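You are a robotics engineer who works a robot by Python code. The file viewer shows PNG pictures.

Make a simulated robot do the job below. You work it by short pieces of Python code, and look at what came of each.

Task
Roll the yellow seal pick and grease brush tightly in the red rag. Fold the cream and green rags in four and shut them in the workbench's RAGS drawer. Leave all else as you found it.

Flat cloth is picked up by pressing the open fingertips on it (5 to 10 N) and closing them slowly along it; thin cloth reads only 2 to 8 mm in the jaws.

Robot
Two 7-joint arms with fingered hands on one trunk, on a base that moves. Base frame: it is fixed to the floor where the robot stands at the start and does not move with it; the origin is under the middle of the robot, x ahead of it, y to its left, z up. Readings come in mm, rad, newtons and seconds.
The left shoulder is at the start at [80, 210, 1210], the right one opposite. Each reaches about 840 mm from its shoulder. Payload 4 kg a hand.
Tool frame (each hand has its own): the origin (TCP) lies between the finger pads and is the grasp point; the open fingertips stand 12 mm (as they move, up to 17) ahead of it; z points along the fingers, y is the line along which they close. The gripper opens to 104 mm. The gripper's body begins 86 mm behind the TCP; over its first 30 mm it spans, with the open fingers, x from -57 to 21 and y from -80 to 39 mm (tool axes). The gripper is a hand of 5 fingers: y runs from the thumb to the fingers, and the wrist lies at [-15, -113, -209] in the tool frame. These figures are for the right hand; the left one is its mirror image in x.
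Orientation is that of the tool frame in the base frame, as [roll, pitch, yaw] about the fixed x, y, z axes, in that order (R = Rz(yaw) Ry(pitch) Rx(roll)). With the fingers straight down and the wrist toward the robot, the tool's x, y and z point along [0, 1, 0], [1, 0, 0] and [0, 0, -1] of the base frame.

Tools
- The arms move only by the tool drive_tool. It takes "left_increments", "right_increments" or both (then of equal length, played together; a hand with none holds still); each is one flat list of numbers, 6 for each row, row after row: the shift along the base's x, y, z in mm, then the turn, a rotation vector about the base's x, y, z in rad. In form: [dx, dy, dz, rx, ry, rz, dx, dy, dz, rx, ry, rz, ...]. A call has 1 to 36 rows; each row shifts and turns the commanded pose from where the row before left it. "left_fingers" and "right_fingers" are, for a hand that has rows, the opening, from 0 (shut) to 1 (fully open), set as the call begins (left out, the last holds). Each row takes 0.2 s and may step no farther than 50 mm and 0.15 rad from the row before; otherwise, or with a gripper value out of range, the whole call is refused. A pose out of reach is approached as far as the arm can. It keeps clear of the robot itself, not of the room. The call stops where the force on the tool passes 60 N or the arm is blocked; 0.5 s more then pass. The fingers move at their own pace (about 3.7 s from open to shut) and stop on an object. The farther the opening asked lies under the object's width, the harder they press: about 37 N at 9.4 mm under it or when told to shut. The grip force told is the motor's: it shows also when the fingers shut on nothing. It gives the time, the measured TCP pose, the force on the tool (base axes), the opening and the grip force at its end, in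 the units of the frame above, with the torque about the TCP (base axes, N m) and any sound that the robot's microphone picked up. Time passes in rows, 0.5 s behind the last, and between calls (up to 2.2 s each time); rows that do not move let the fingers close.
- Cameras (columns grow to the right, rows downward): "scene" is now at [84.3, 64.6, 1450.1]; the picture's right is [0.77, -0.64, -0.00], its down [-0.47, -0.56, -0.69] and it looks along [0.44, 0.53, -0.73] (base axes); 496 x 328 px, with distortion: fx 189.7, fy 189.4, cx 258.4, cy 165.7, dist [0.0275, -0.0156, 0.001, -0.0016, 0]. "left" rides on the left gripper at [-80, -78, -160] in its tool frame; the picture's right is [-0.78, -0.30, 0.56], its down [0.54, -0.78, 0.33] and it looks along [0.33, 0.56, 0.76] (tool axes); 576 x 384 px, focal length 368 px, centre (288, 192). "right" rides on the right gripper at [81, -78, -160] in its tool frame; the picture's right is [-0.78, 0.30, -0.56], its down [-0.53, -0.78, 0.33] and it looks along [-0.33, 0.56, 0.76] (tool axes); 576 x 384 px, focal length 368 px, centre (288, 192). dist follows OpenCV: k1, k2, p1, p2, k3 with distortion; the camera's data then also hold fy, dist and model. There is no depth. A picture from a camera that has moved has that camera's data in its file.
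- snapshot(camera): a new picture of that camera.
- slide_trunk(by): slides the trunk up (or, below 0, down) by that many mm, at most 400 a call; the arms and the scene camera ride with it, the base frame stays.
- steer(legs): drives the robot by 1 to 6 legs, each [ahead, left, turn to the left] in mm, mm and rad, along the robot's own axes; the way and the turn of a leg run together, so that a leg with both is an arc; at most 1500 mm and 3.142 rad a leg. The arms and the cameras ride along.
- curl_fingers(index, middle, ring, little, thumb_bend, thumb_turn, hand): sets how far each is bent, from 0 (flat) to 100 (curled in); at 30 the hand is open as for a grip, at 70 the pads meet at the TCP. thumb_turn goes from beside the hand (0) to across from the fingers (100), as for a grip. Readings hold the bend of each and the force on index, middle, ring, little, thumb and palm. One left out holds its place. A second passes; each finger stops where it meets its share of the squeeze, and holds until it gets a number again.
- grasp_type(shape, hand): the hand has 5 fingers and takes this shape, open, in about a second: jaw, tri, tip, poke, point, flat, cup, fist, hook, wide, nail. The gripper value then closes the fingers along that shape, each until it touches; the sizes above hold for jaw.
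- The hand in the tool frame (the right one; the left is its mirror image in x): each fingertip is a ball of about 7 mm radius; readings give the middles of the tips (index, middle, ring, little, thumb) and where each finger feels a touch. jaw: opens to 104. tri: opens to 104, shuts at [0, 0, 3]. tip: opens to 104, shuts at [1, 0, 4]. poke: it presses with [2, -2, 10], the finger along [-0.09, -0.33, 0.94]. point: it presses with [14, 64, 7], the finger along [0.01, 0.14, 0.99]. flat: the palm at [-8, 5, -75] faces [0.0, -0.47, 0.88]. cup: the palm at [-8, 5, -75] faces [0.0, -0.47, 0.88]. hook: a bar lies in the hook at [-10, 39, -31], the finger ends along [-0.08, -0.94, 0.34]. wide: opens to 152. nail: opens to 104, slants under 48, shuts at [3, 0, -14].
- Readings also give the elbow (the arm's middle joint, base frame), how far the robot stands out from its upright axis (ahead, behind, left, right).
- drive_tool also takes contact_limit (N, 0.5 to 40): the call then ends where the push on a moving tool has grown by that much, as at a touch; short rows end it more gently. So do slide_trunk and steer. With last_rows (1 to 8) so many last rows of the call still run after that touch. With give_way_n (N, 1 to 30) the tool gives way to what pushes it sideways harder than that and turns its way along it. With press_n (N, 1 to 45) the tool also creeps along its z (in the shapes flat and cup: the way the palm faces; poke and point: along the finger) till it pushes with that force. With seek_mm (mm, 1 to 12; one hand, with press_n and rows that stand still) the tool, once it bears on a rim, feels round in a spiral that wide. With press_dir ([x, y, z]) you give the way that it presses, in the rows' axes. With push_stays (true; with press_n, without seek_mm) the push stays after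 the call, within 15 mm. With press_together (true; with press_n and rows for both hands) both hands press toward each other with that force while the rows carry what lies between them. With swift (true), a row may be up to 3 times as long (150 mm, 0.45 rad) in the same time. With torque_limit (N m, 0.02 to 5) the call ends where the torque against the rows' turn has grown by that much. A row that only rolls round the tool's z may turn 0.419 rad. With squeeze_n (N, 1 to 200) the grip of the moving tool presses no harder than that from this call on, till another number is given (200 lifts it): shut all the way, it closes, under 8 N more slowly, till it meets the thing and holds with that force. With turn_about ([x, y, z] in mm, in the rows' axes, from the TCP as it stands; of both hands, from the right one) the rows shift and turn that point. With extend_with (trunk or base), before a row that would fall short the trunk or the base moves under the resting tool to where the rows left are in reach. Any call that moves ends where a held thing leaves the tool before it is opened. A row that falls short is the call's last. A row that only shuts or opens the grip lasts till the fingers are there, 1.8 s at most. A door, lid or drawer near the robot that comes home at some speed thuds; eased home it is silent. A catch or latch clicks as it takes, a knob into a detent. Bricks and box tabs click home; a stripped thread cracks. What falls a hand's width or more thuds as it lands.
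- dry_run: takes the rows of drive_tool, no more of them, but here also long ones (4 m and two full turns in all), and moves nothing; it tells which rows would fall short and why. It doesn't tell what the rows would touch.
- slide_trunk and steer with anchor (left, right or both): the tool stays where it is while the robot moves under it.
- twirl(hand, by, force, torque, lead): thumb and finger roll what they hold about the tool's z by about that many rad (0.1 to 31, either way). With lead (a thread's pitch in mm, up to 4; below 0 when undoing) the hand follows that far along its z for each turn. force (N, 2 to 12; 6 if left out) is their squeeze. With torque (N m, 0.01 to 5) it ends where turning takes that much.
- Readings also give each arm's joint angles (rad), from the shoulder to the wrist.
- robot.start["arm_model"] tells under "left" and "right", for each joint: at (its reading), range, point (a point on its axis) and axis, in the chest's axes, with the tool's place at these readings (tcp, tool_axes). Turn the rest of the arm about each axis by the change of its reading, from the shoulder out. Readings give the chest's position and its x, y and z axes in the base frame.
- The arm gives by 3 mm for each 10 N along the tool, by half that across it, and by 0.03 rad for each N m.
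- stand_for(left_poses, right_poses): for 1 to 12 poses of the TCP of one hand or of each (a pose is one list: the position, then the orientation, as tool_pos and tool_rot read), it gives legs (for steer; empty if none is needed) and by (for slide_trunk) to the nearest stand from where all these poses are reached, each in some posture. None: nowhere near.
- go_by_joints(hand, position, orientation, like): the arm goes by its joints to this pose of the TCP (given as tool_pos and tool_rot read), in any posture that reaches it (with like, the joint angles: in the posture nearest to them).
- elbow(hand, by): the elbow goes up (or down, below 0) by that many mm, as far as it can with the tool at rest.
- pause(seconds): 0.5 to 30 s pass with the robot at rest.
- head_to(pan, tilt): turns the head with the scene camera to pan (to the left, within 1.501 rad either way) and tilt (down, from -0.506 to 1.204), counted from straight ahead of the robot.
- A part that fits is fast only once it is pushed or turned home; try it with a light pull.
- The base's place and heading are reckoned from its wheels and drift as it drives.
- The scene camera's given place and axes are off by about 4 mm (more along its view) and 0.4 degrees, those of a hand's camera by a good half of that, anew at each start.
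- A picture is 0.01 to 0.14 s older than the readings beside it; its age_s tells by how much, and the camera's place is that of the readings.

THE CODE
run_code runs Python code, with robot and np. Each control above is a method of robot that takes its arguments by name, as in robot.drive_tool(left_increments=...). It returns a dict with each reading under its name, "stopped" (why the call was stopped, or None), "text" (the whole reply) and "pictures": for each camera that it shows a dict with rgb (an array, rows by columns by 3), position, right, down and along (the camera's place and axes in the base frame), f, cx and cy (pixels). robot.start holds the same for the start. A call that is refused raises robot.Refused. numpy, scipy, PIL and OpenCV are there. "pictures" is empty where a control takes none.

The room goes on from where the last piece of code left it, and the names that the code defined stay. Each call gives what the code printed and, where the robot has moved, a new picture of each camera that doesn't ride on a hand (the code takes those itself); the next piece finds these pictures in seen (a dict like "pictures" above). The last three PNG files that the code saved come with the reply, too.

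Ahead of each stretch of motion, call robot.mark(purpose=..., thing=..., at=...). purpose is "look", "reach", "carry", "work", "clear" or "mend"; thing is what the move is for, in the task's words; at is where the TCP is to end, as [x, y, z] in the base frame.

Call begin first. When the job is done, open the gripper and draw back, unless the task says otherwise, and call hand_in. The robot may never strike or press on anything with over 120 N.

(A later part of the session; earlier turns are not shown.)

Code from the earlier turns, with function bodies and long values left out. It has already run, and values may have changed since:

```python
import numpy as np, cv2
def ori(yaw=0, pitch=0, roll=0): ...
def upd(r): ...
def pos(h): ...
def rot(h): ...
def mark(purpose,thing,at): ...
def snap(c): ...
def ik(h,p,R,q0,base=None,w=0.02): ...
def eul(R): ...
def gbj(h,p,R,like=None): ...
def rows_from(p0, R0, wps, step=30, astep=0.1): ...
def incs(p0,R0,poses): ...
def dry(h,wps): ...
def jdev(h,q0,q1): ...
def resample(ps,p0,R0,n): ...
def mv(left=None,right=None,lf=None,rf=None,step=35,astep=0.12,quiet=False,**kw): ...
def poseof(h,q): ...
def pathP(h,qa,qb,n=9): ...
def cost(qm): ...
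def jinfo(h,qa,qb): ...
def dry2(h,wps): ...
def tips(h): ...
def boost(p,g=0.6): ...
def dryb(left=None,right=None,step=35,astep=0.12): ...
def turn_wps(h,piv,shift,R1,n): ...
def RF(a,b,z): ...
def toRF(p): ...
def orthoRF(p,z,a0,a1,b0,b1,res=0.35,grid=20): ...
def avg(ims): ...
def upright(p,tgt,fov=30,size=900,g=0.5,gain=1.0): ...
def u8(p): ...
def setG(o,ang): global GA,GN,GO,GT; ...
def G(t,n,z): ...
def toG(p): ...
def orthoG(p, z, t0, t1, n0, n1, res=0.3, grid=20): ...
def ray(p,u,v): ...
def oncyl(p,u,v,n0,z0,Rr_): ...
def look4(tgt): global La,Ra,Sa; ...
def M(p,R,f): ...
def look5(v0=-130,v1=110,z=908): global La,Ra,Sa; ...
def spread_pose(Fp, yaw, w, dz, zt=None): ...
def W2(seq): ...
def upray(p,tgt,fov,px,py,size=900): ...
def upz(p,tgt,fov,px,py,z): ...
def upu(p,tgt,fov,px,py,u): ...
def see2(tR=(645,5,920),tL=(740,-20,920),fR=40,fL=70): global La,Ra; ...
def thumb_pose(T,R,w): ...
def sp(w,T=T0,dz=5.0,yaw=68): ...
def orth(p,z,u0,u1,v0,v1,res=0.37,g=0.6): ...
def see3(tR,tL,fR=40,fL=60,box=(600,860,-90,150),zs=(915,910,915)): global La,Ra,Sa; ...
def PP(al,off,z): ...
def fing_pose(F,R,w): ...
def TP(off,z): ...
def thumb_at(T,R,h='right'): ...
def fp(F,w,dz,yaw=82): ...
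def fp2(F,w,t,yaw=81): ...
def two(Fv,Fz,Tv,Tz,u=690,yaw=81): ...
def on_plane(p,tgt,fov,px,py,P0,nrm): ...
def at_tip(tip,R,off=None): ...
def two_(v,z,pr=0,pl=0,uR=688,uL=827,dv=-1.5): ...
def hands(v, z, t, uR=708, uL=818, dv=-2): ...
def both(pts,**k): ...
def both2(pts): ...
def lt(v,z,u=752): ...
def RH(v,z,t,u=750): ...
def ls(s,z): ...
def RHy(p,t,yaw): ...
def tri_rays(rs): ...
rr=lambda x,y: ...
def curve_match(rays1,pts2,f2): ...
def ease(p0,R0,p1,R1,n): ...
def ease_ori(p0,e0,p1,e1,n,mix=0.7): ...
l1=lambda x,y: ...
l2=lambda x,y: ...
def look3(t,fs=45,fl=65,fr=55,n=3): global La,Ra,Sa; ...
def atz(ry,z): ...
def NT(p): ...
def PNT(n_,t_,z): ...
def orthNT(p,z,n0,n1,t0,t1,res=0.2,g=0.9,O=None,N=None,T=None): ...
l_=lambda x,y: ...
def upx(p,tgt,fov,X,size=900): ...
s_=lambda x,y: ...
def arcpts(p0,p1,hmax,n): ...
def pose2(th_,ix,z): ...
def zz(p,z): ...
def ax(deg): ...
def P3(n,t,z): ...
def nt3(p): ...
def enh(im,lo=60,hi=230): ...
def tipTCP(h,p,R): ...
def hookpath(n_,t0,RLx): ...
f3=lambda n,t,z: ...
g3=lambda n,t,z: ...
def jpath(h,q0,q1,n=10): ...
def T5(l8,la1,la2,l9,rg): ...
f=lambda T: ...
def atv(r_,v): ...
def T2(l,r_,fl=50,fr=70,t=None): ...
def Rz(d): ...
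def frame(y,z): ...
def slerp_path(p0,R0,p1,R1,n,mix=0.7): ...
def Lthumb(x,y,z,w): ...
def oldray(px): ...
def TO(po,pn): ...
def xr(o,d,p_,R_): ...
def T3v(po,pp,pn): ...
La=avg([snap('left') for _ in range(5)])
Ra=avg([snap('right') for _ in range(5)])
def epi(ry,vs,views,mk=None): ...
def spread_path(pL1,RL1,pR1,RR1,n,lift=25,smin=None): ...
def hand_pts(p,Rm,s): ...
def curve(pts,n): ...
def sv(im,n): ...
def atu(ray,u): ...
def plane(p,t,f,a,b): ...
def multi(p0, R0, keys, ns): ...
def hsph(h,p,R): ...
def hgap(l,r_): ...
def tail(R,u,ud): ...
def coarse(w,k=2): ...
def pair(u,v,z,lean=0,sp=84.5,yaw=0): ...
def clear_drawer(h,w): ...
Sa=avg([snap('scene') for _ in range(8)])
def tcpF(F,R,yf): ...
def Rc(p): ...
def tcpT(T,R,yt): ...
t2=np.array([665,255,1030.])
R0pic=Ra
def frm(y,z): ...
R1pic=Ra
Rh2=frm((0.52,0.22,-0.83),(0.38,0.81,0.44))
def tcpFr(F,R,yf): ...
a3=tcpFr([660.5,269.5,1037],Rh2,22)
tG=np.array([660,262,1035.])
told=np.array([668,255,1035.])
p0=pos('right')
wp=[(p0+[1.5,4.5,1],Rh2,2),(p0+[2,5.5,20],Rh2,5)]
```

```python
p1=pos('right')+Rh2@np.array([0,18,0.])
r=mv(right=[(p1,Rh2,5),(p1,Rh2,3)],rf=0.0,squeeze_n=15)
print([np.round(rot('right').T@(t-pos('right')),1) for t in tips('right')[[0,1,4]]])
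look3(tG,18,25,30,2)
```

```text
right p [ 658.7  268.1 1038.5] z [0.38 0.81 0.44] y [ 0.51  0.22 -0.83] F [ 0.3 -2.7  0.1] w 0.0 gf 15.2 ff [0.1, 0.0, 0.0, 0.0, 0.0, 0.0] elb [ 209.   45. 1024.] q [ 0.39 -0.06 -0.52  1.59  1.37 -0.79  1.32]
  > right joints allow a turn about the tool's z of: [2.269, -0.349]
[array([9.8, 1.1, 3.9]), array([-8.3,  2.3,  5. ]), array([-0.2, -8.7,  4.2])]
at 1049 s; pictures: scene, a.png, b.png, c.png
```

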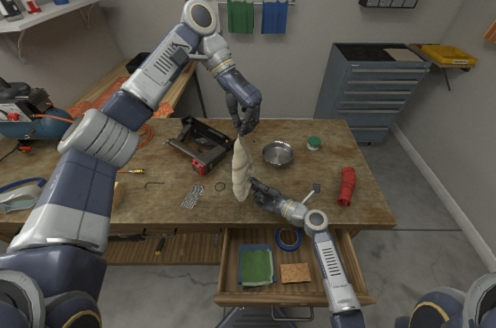

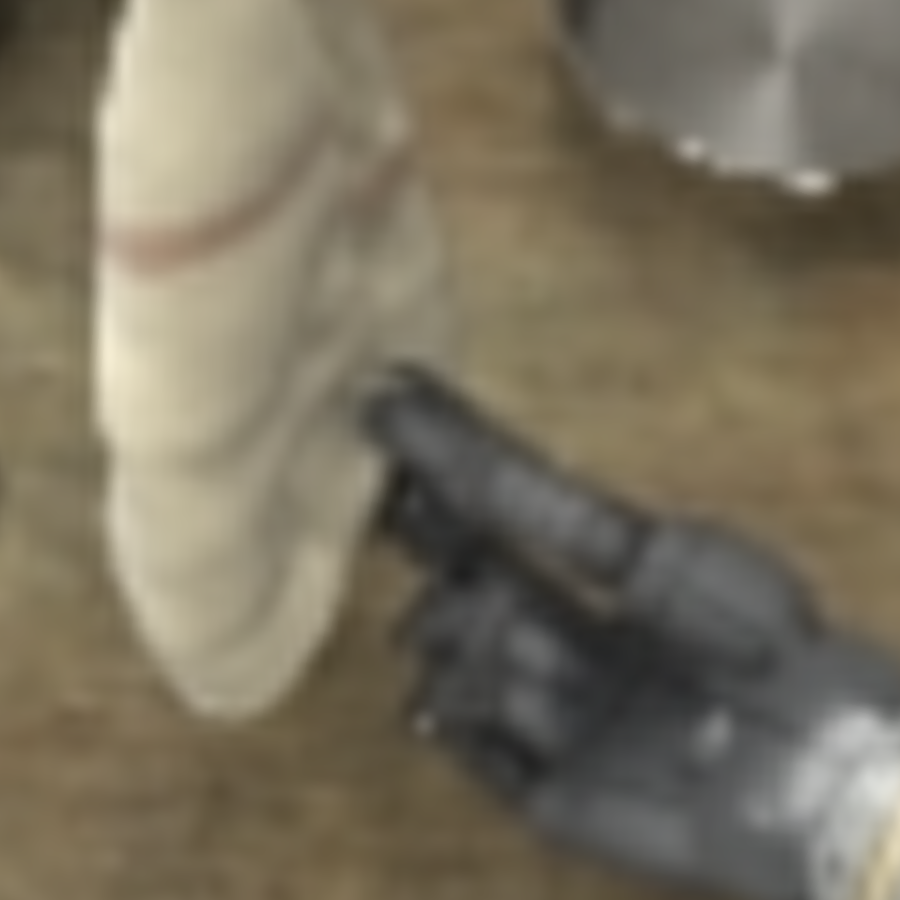

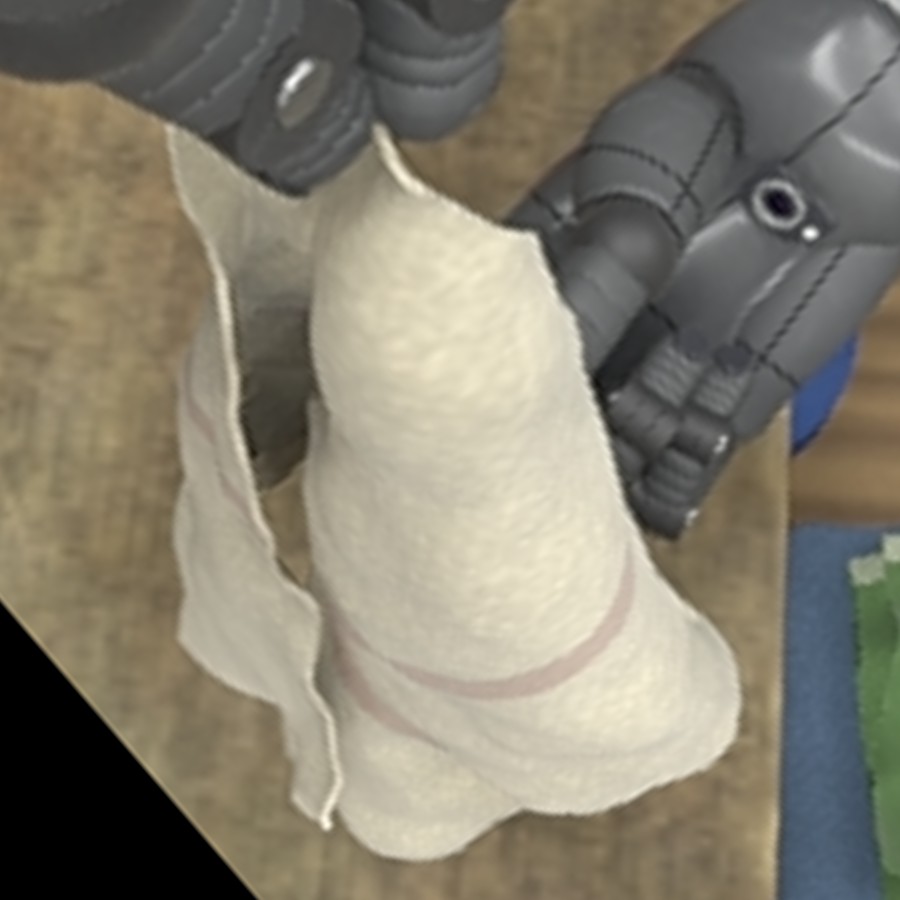

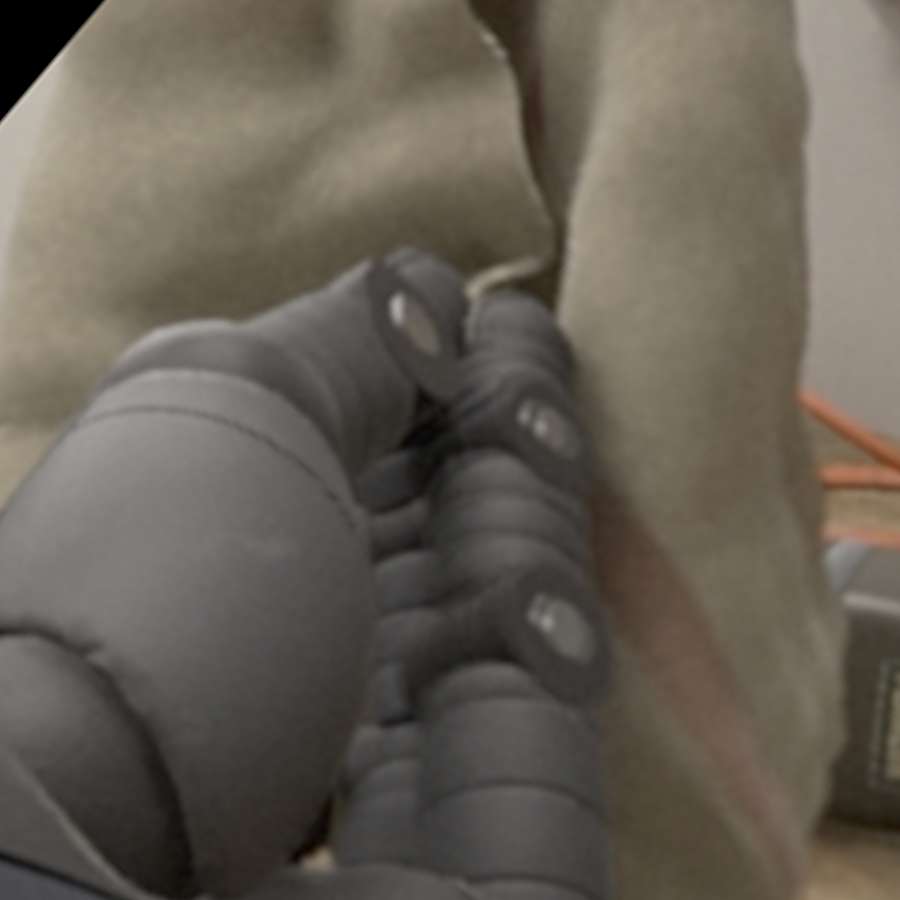

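```python
eL=(-6,0,-25); eR=(6,0,25)
L,R=spread_path(np.array([720,346,1170.]),ori(*eL),np.array([720,148,1170.]),ori(*eR),28)
dryb(left=L,right=R); print([round(hgap(a,b)) for a,b in zip(L,R)])
```

```text
28 ['every row is in reach']
[168, 167, 165, 163, 161, 159, 157, 155, 153, 151, 150, 150, 150, 151, 153, 154, 156, 156, 156, 156, 157, 159, 160, 160, 161, 162, 163, 159]
at 1051 s; pictures: scene
```

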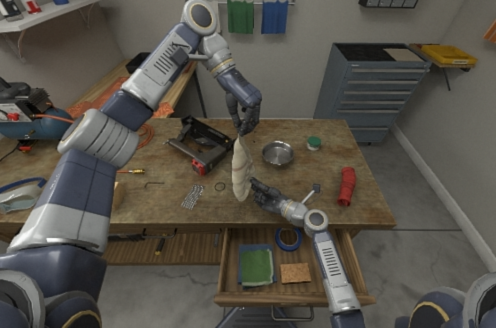

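```python
mark('work','cream rag',np.array([720,148,1170.]))
r=mv(left=L,right=R)
for h in ('left','right'): print([np.round(rot(h).T@(t-pos(h)),1) for t in tips(h)[[0,1,4]]])
upd(robot.pause(seconds=1.0))
tG=np.array([720,247,1060.])
look3(tG,32,60,60,3)
```

```text
left p [ 719.7  346.1 1169.5] z [-0.05 -0.42 -0.91] y [ 0.99 -0.11 -0.  ] F [-1.1  0.7 -0.4] w 0.0 gf 15.3 ff [0.1, 0.1, 0.0, 0.0, 0.0, 0.0] elb [ 439.  681. 1252.] q [ 0.78  1.36 -1.25  1.68  1.22 -1.17  0.88]
right p [ 720.4  148.5 1169.3] z [-0.04  0.42 -0.91] y [0.99 0.1  0.  ] F [ 0.5 -1.6 -1.8] w 0.0 gf 15.3 ff [0.0, 0.1, 0.1, 0.0, 0.0, 0.0] elb [ 444.  -88. 1137.] q [ 0.52  0.96 -0.7   1.68  0.85 -1.56  0.62]
  > left joints allow a turn about the tool's z of: [2.269, -2.443]
  > right joints allow a turn about the tool's z of: [2.443, -2.094]
[array([-9.2,  1.1,  4.4]), array([8.3, 3.5, 5.9]), array([ 0.6, -5.3,  4.3])]
[array([9. , 1.8, 4.5]), array([-10.6,  -0.6,   3.4]), array([ 1.3, -4.4,  3.1])]
at 1058 s; pictures: scene, a.png, b.png, c.png
```

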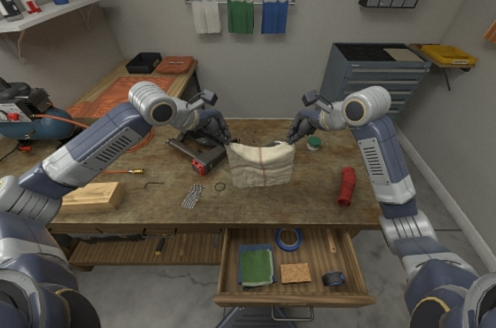

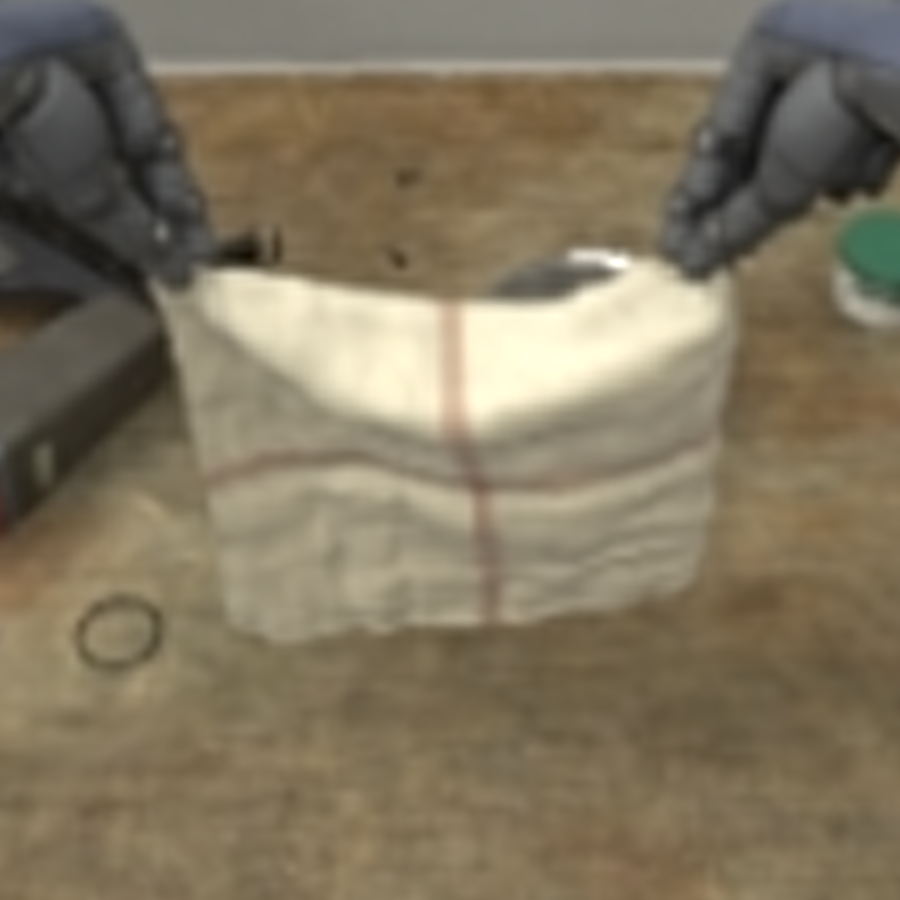

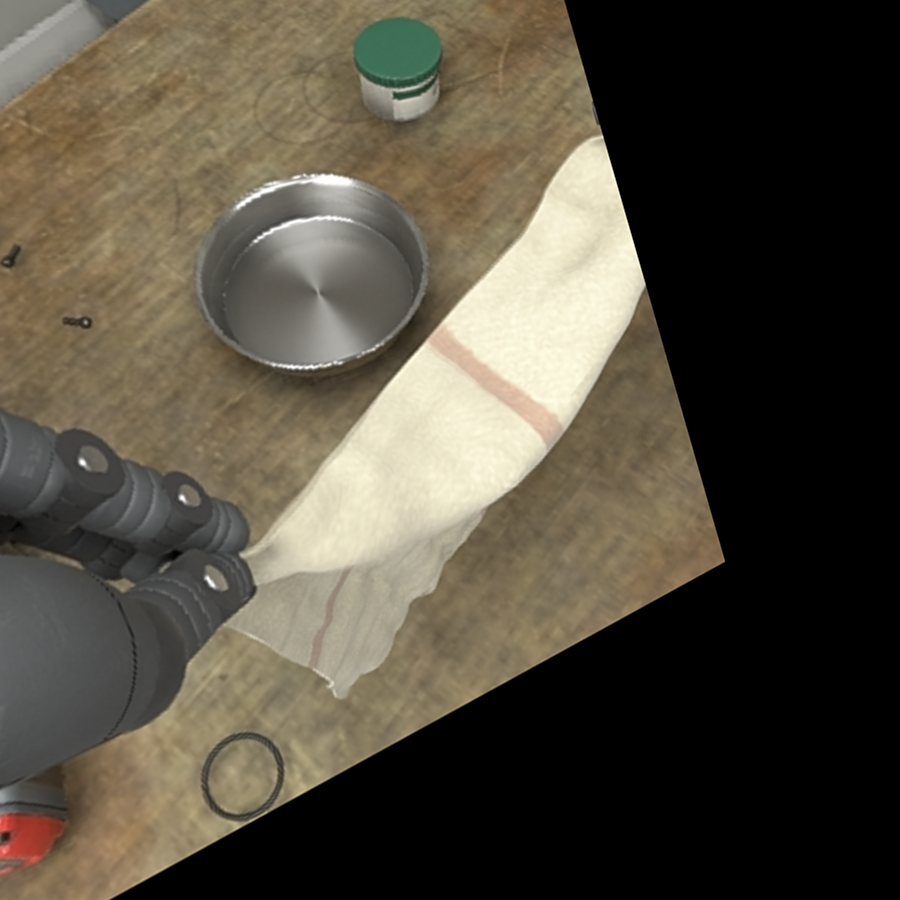

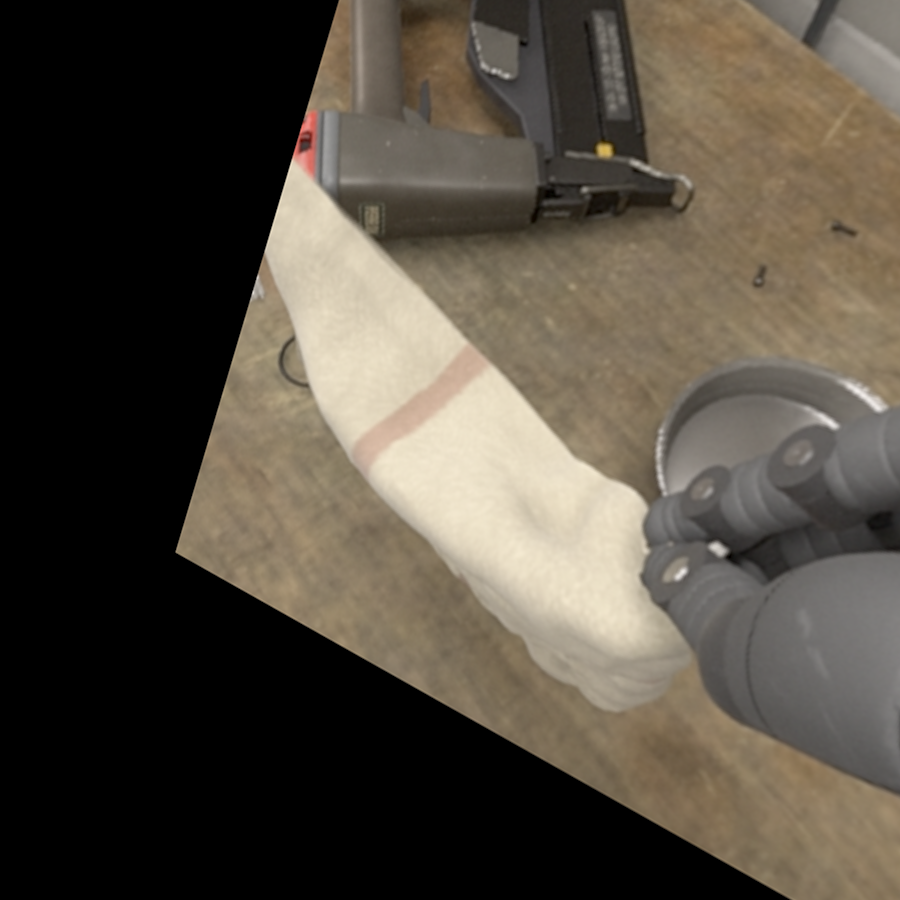

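```python
X,res=tri_rays([upray(La,tG,60,437,335),upray(Ra,tG,60,478,355)]); print('top stripe',X,res)
pl=pos('left')+rot('left')@np.array([0,-2,4.]); pr=pos('right')+rot('right')@np.array([0,-2,4.])
print(np.linalg.norm(X-pl),np.linalg.norm(X-pr),np.linalg.norm(pl-pr))
X2,res=tri_rays([upray(La,tG,60,555,435),upray(Ra,tG,60,362,462)]); print('swag',X2,res)
print('LL',tri_rays([upray(La,tG,60,340,697),upray(Sa,tG,32,275,642)]),tri_rays([upray(La,tG,60,328,685),upray(Sa,tG,32,230,620)]))
print('LR',tri_rays([upray(Ra,tG,60,615,710),upray(Sa,tG,32,693,588)]))
print('mid stripe L',tri_rays([upray(La,tG,60,314,668),upray(Sa,tG,32,210,483)]))
```

```text
top stripe [ 728.4  242.4 1132. ] [0.3, 0.3]
108.35460093789621 98.9122977395434 194.75643698992434
swag [ 680.1  241.2 1115.9] [0.4, 0.4]
LL (array([718.5, 339.8, 917. ]), [6.9, 6.9]) (array([720.6, 349.5, 937.7]), [3.8, 3.8])
LR (array([730.4, 127.5, 944.7]), [1.2, 1.2])
mid stripe L (array([ 706.4,  346.5, 1056. ]), [1.5, 1.5])
at 1058 s; pictures: none, as the robot has not moved
```

```python
vL,vR=350.5,143.5
r=mv(left=[(np.array([720,vL,1170.]),ori(*eL),4)],right=[(np.array([720,vR,1170.]),ori(*eR),4)])
for h in ('left','right'): print([np.round(rot(h).T@(t-pos(h)),1) for t in tips(h)[[0,1,4]]])
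look3(tG,32,60,60,3)
```

```text
left p [ 719.7  349.7 1170.4] z [-0.04 -0.42 -0.9 ] y [ 0.99 -0.1  -0.  ] F [-0.8  0.6  1.3] w 0.0 gf 15.1 ff [0.0, 0.0, 0.1, 0.0, 0.0, 0.1] elb [ 436.  682. 1251.] q [ 0.79  1.35 -1.24  1.68  1.22 -1.17  0.87]
right p [ 719.2  143.4 1170.5] z [-0.05  0.42 -0.9 ] y [0.99 0.11 0.  ] F [ 1.5 -0.9  0.1] w 0.0 gf 15.2 ff [0.1, 0.1, 0.0, 0.0, 0.1, 0.0] elb [ 443.  -89. 1137.] q [ 0.53  0.96 -0.69  1.68  0.86 -1.57  0.6 ]
  > left joints allow a turn about the tool's z of: [2.269, -2.443]
  > right joints allow a turn about the tool's z of: [2.443, -2.094]
[array([-9.2,  1.1,  4.4]), array([8.3, 3.5, 5.9]), array([ 0.6, -5.3,  4.3])]
[array([9. , 1.8, 4.5]), array([-10.6,  -0.6,   3.4]), array([ 1.3, -4.4,  3.1])]
at 1060 s; pictures: scene, a.png, b.png, c.png
```

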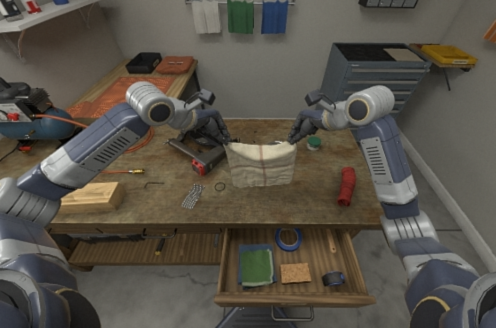

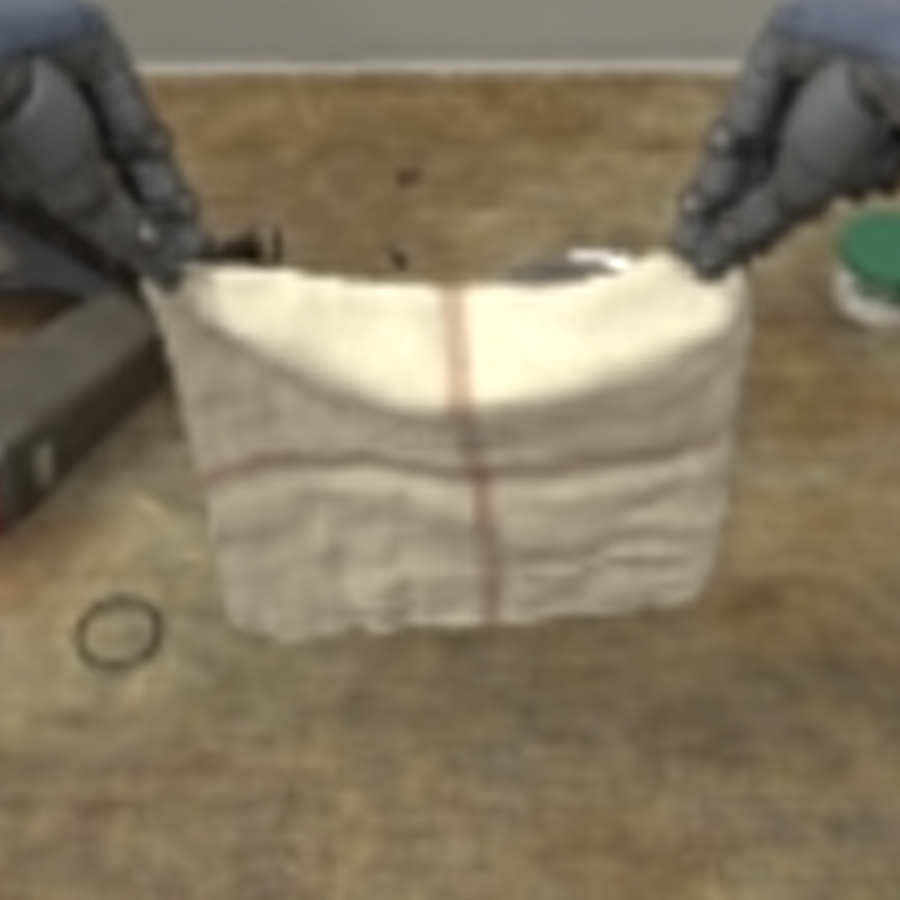

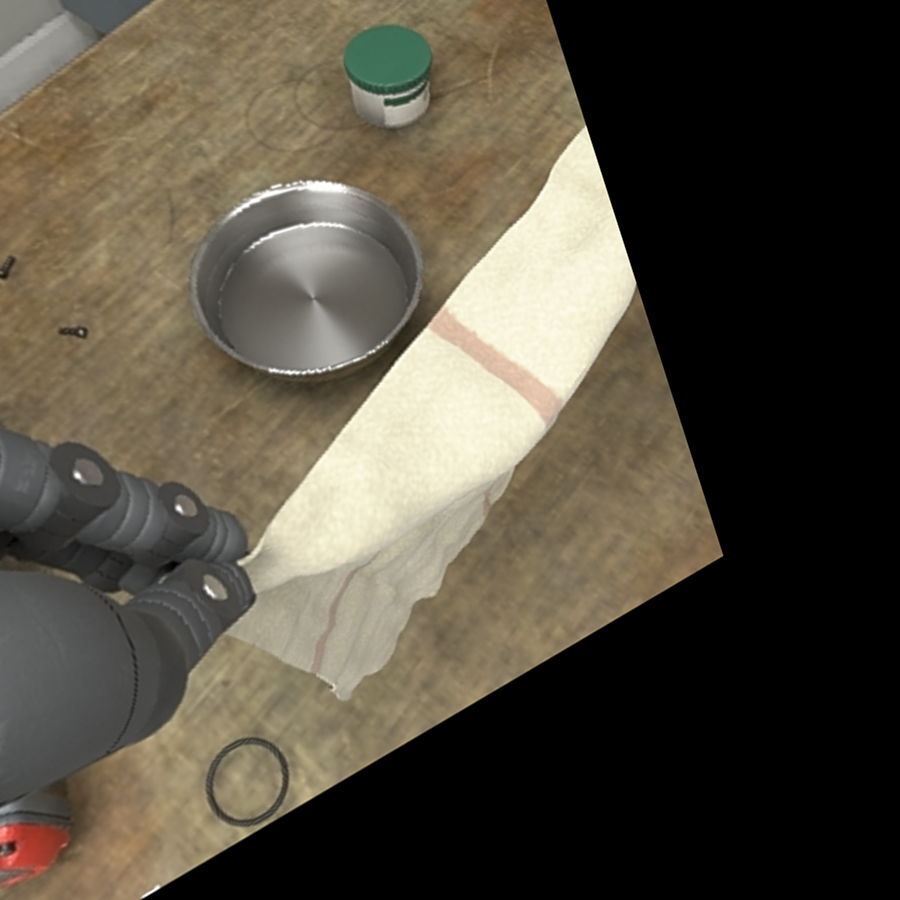

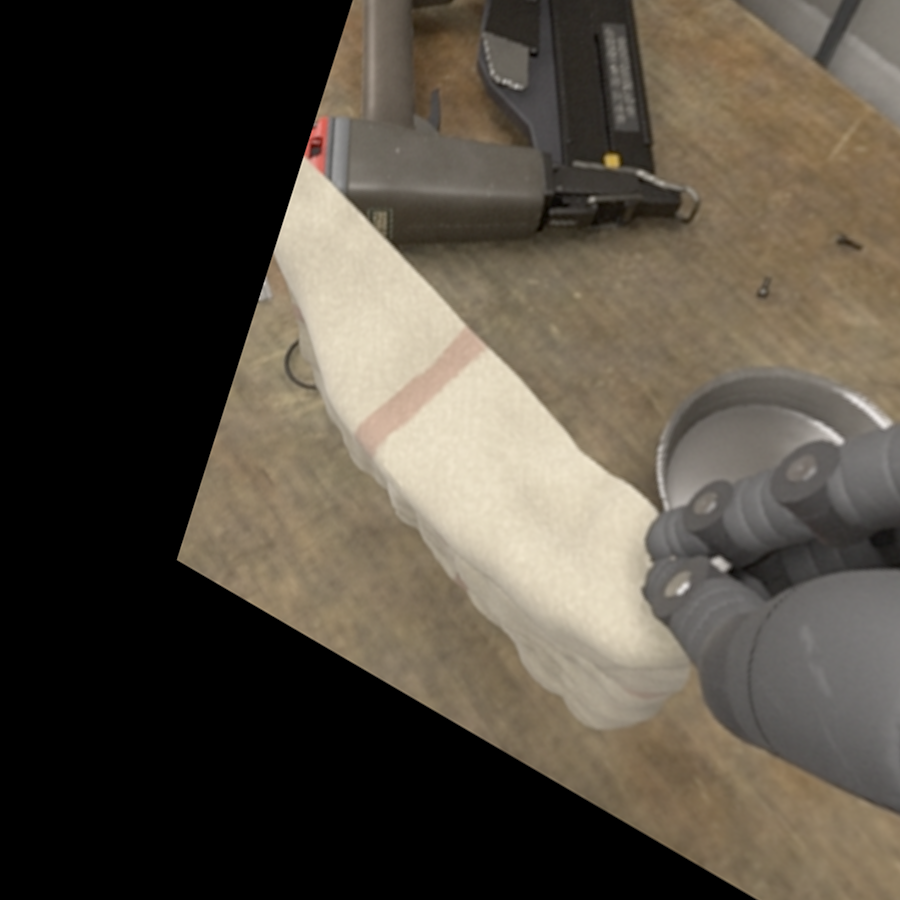

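```python
X,res=tri_rays([upray(La,tG,60,437,316),upray(Ra,tG,60,476,337)]); print('top stripe',X,res)
pl=pos('left')+rot('left')@np.array([0,-2,4.]); pr=pos('right')+rot('right')@np.array([0,-2,4.])
print(np.linalg.norm(X-pl),np.linalg.norm(X-pr),np.linalg.norm(pl-pr))
vL,vR=348.5,138.5
lay=curve([(720,1170),(765,1158),(785,1140),(770,1122),(742,1102),(700,1064),(665,1032),(648,1015)],24)
L=[(np.array([u,350-1.5*min(1,i/6),z]),ori(*eL),1) for i,(u,z) in enumerate(lay)]; R=[(np.array([u,143.5-5*min(1,i/6),z]),ori(*eR),1) for i,(u,z) in enumerate(lay)]
back=curve([(648,1015),(690,1004),(730,973),(759,926)],10)
L2=[(np.array([u,vL,z]),ori(eL[0],-12*(i+1)/10,eL[2]),1) for i,(u,z) in enumerate(back)]; R2=[(np.array([u,vR,z]),ori(eR[0],-12*(i+1)/10,eR[2]),1) for i,(u,z) in enumerate(back)]
dryb(left=L+L2,right=R+R2)
```

```text
top stripe [ 727.6  242.5 1143.2] [0.7, 0.7]
108.77121695774794 101.02583156776727 203.35011242787596
34 ['every row is in reach']
at 1060 s; pictures: scene
```

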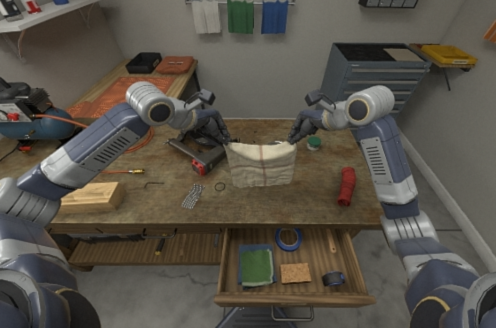

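```python
mark('work','cream rag',np.array([648,vR,1015.]))
r=mv(left=L,right=R)
tG=np.array([720,243,920.])
look3(tG,26,60,60,3)
```

```text
left p [ 647.1  349.4 1015.5] z [-0.05 -0.42 -0.9 ] y [ 0.99 -0.11 -0.  ] F [ 0.5  0.1 -1.2] w 0.0 gf 15.1 ff [0.1, 0.0, 0.0, 0.1, 0.1, 0.1] elb [ 349.  689. 1154.] q [ 1.06  0.97 -1.64  1.88  0.82 -0.94  0.89]
right p [ 648.   138.6 1015.5] z [-0.04  0.41 -0.91] y [1.  0.1 0. ] F [1.  0.  0.7] w 0.0 gf 14.8 ff [0.0, 0.1, 0.0, 0.0, 0.1, 0.0] elb [ 299.  -34. 1036.] q [ 0.78  0.35 -0.88  1.88  0.58 -1.37  0.31]
  > left joints allow a turn about the tool's z of: [3.316, -2.443]
  > right joints allow a turn about the tool's z of: [2.443, -3.316]
at 1065 s; pictures: scene, a.png, b.png, c.png
```

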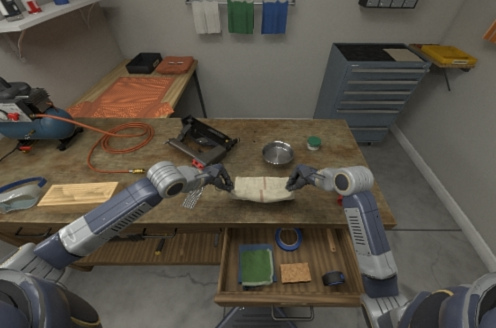

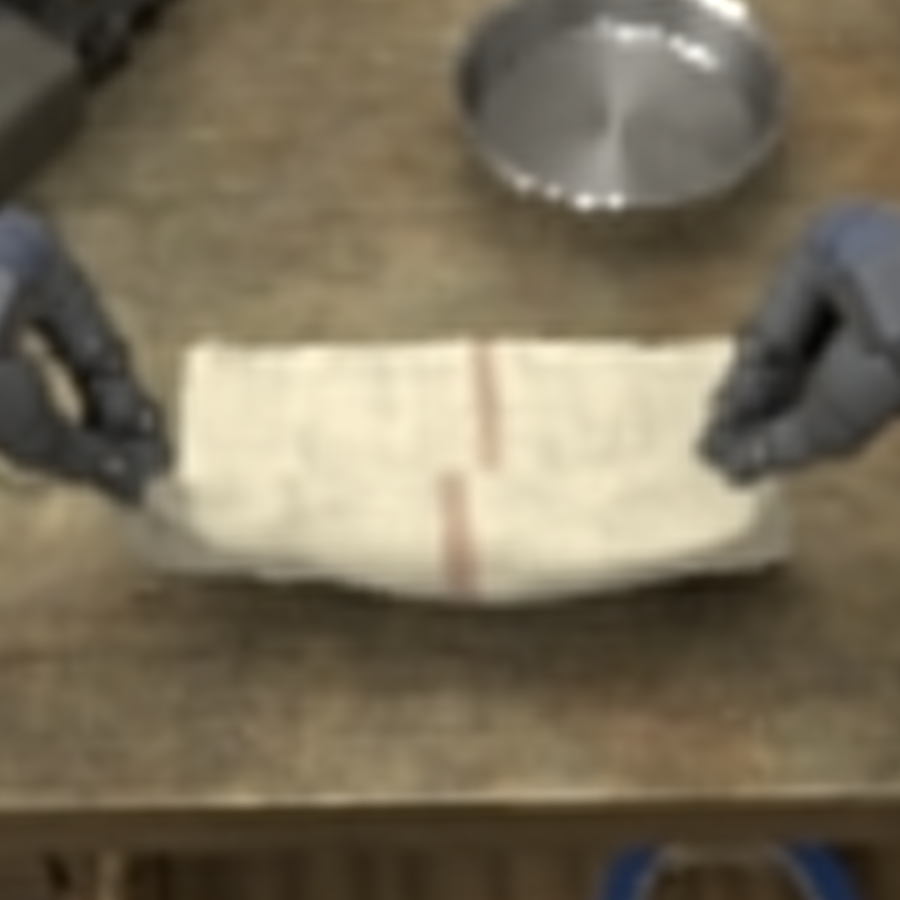

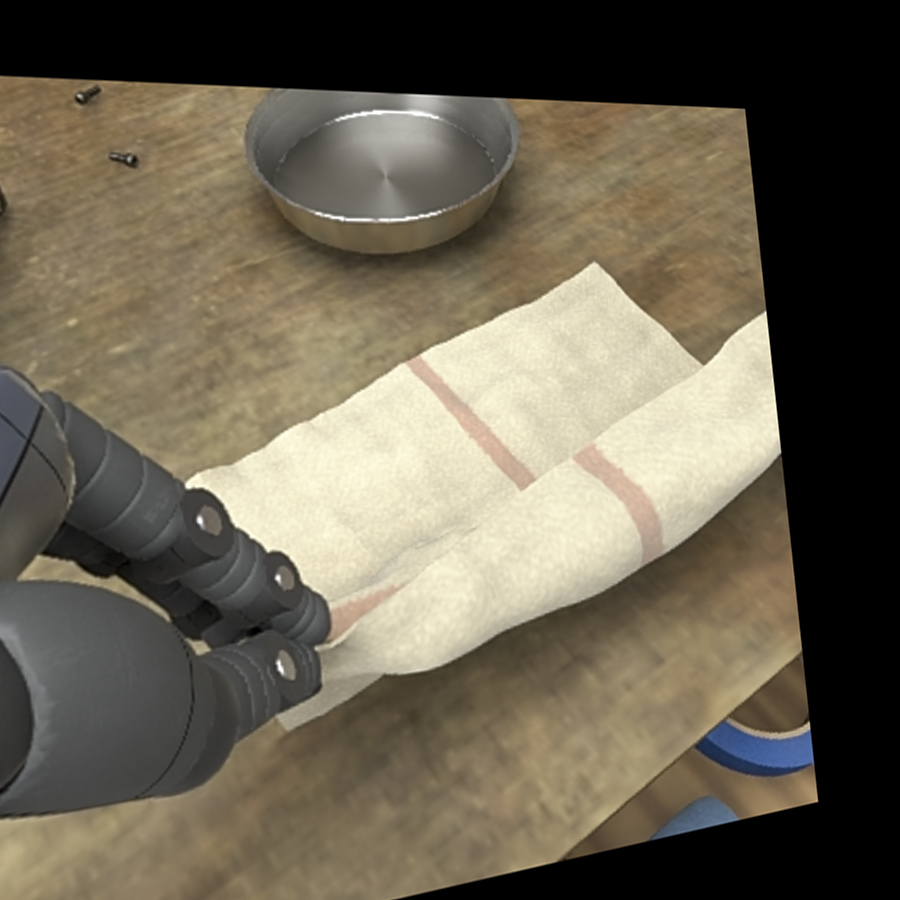

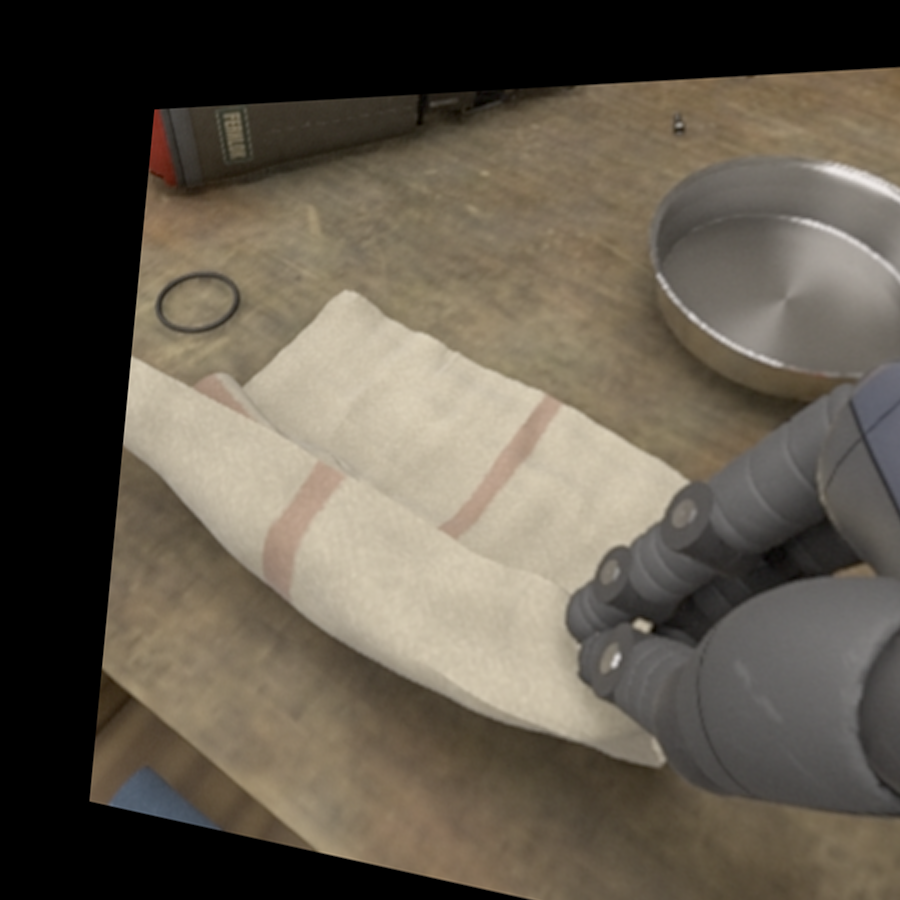

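```python
sv(orth(Ra,903,600,820,90,390,0.33,0.9),'c.png'); sv(orth(La,903,600,820,90,390,0.33,0.9),'b.png')
print(atz(upray(La,tG,60,595,262),902),atz(upray(Ra,tG,60,345,290),904),tri_rays([upray(La,tG,60,413,358),upray(Ra,tG,60,553,399)]))
print('top stripe',tri_rays([upray(La,tG,60,583,452),upray(Ra,tG,60,333,467)]))
```

```text
[782.9  99.3 902. ] [779.2 351.2 904. ] (array([775.3, 223.4, 912.7]), [1.2, 1.2])
top stripe (array([653.8, 239.7, 994.3]), [0.2, 0.2])
at 1065 s; pictures: c.png, b.png
```

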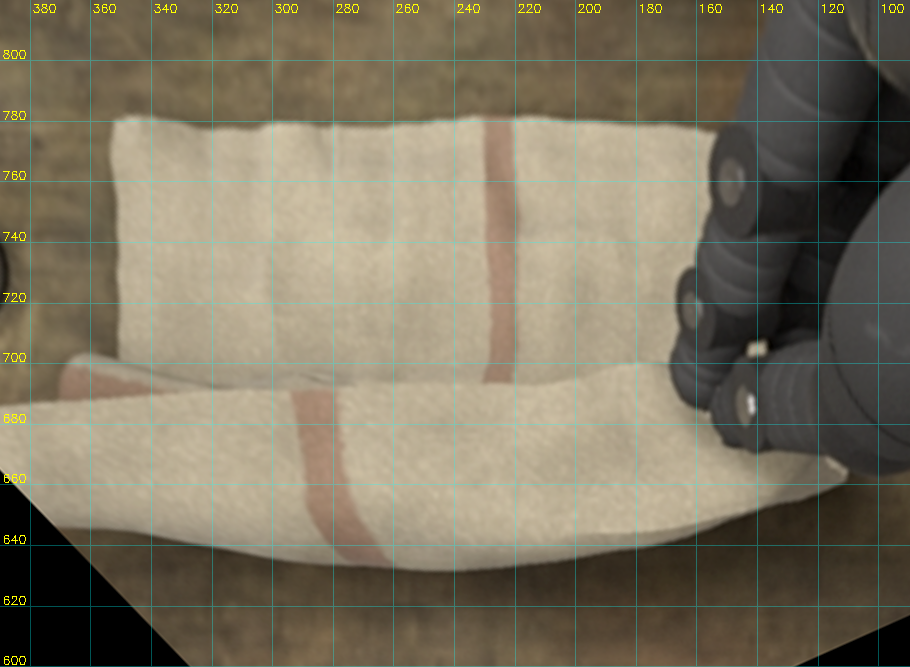

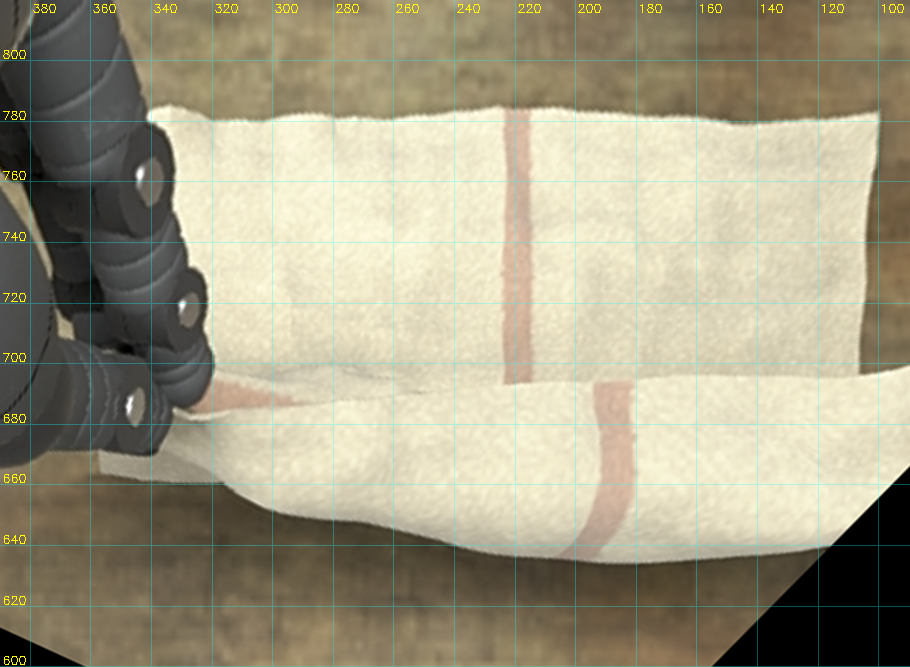

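```python
wl=[(np.array([618,vL-6,1022.]),ori(*eL),5)]; wr=[(np.array([622,vR-6,1020.]),ori(*eR),5)]
dryb(left=wl,right=wr)
r=mv(left=wl,right=wr)
look3(tG,26,60,60,3)
```

```text
5 ['every row is in reach']
left p [ 618.1  342.  1021.6] z [-0.04 -0.42 -0.91] y [ 1.  -0.1 -0. ] F [-1.5  0.4  0.8] w 0.0 gf 14.9 ff [0.0, 0.0, 0.1, 0.0, 0.0, 0.0] elb [ 336.  688. 1146.] q [ 1.11  0.94 -1.68  2.    0.74 -1.    0.96]
right p [ 622.8  132.4 1019.7] z [-0.04  0.42 -0.9 ] y [0.99 0.11 0.  ] F [2.2 0.3 0.4] w 0.0 gf 15.0 ff [0.0, 0.0, 0.1, 0.0, 0.0, 0.0] elb [ 276.  -18. 1029.] q [ 0.85  0.26 -0.87  1.97  0.57 -1.43  0.24]
  > left joints allow a turn about the tool's z of: [0.524, -2.269]
  > right joints allow a turn about the tool's z of: [1.047, -3.491]
at 1067 s; pictures: scene, a.png, b.png, c.png
```

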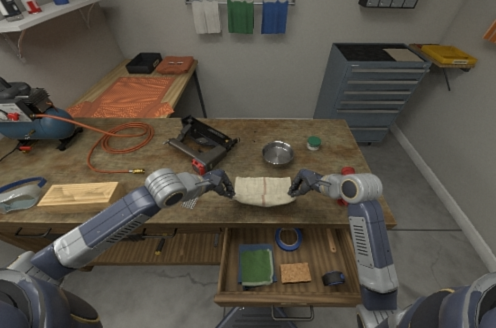

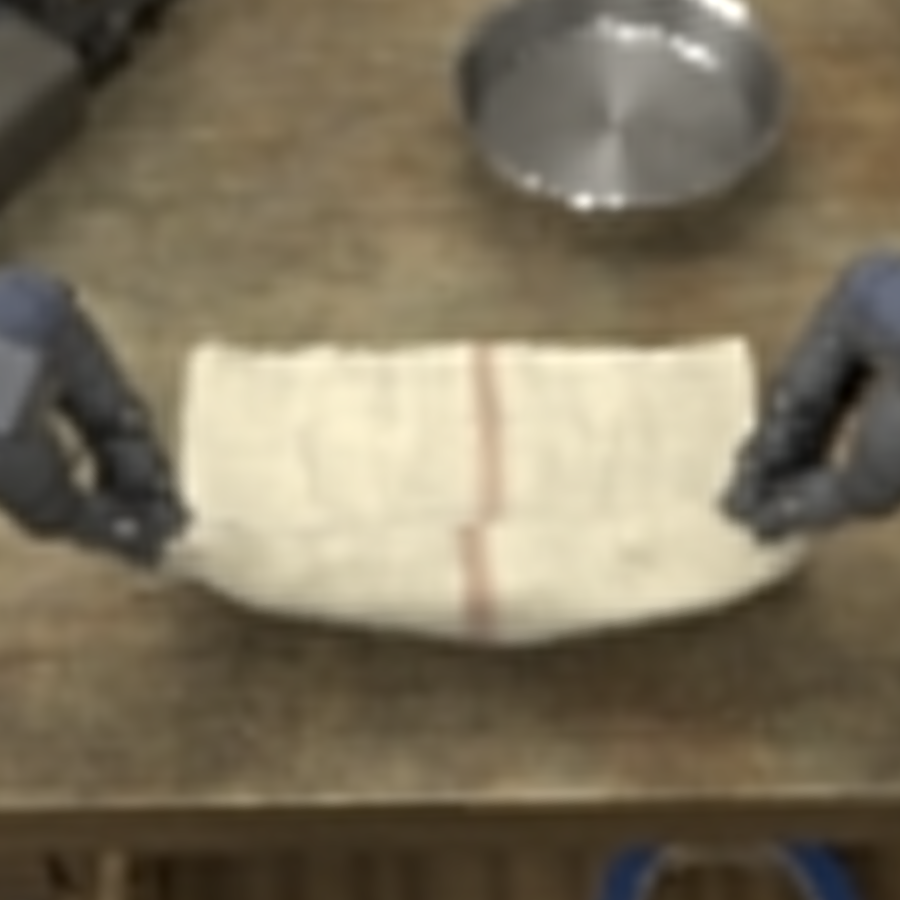

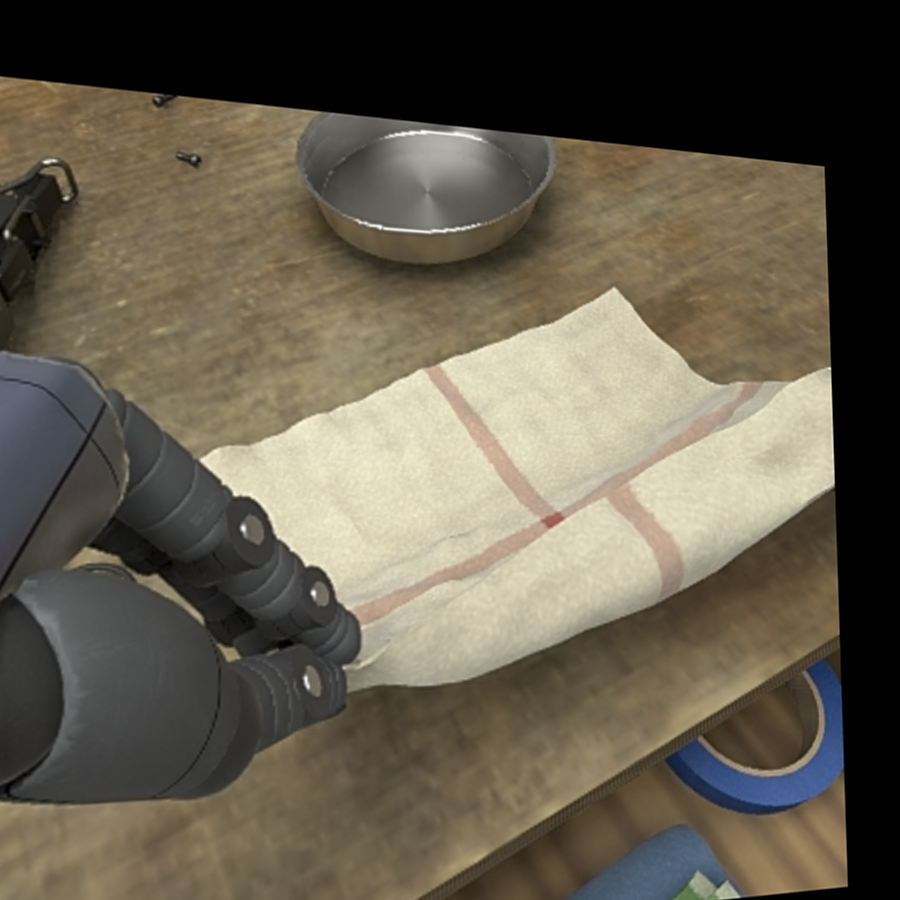

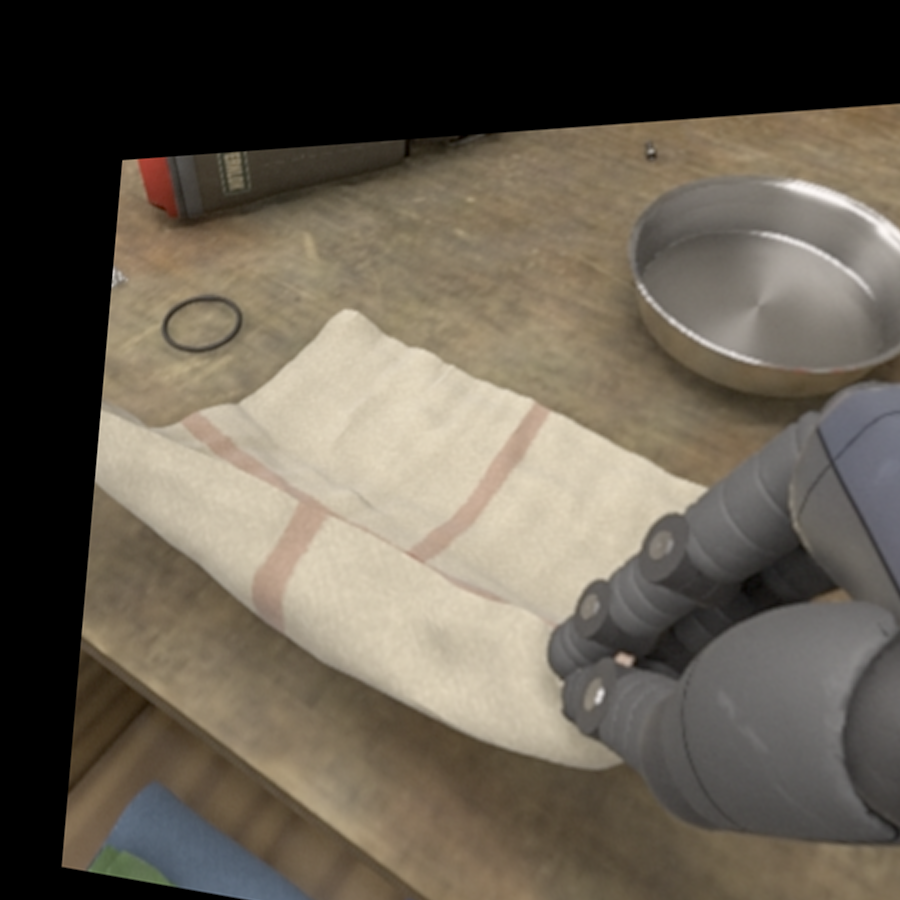

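```python
ry=upray(La,tG,60,553,521); print([atz(ry,z).round() for z in (903,910,918)])
print(tri_rays([ry,upray(Ra,tG,60,412,560)]))
print('far',atz(upray(La,tG,60,430,368),904),atz(upray(Ra,tG,60,545,408),904),atz(upray(La,tG,60,614,287),903),atz(upray(Ra,tG,60,343,311),905))
print('top stripe',tri_rays([upray(La,tG,60,616,490),upray(Ra,tG,60,315,508)]))
```

```text
[array([674., 216., 903.]), array([671., 219., 910.]), array([667., 222., 918.])]
(array([664.6, 224.5, 922.5]), [0.6, 0.6])
far [780.1 220.7 904. ] [777.1 224.1 904. ] [784.  101.5 903. ] [776.8 349.1 905. ]
top stripe (array([630.6, 233.4, 998.1]), [0.7, 0.7])
at 1067 s; pictures: none, as the robot has not moved
```

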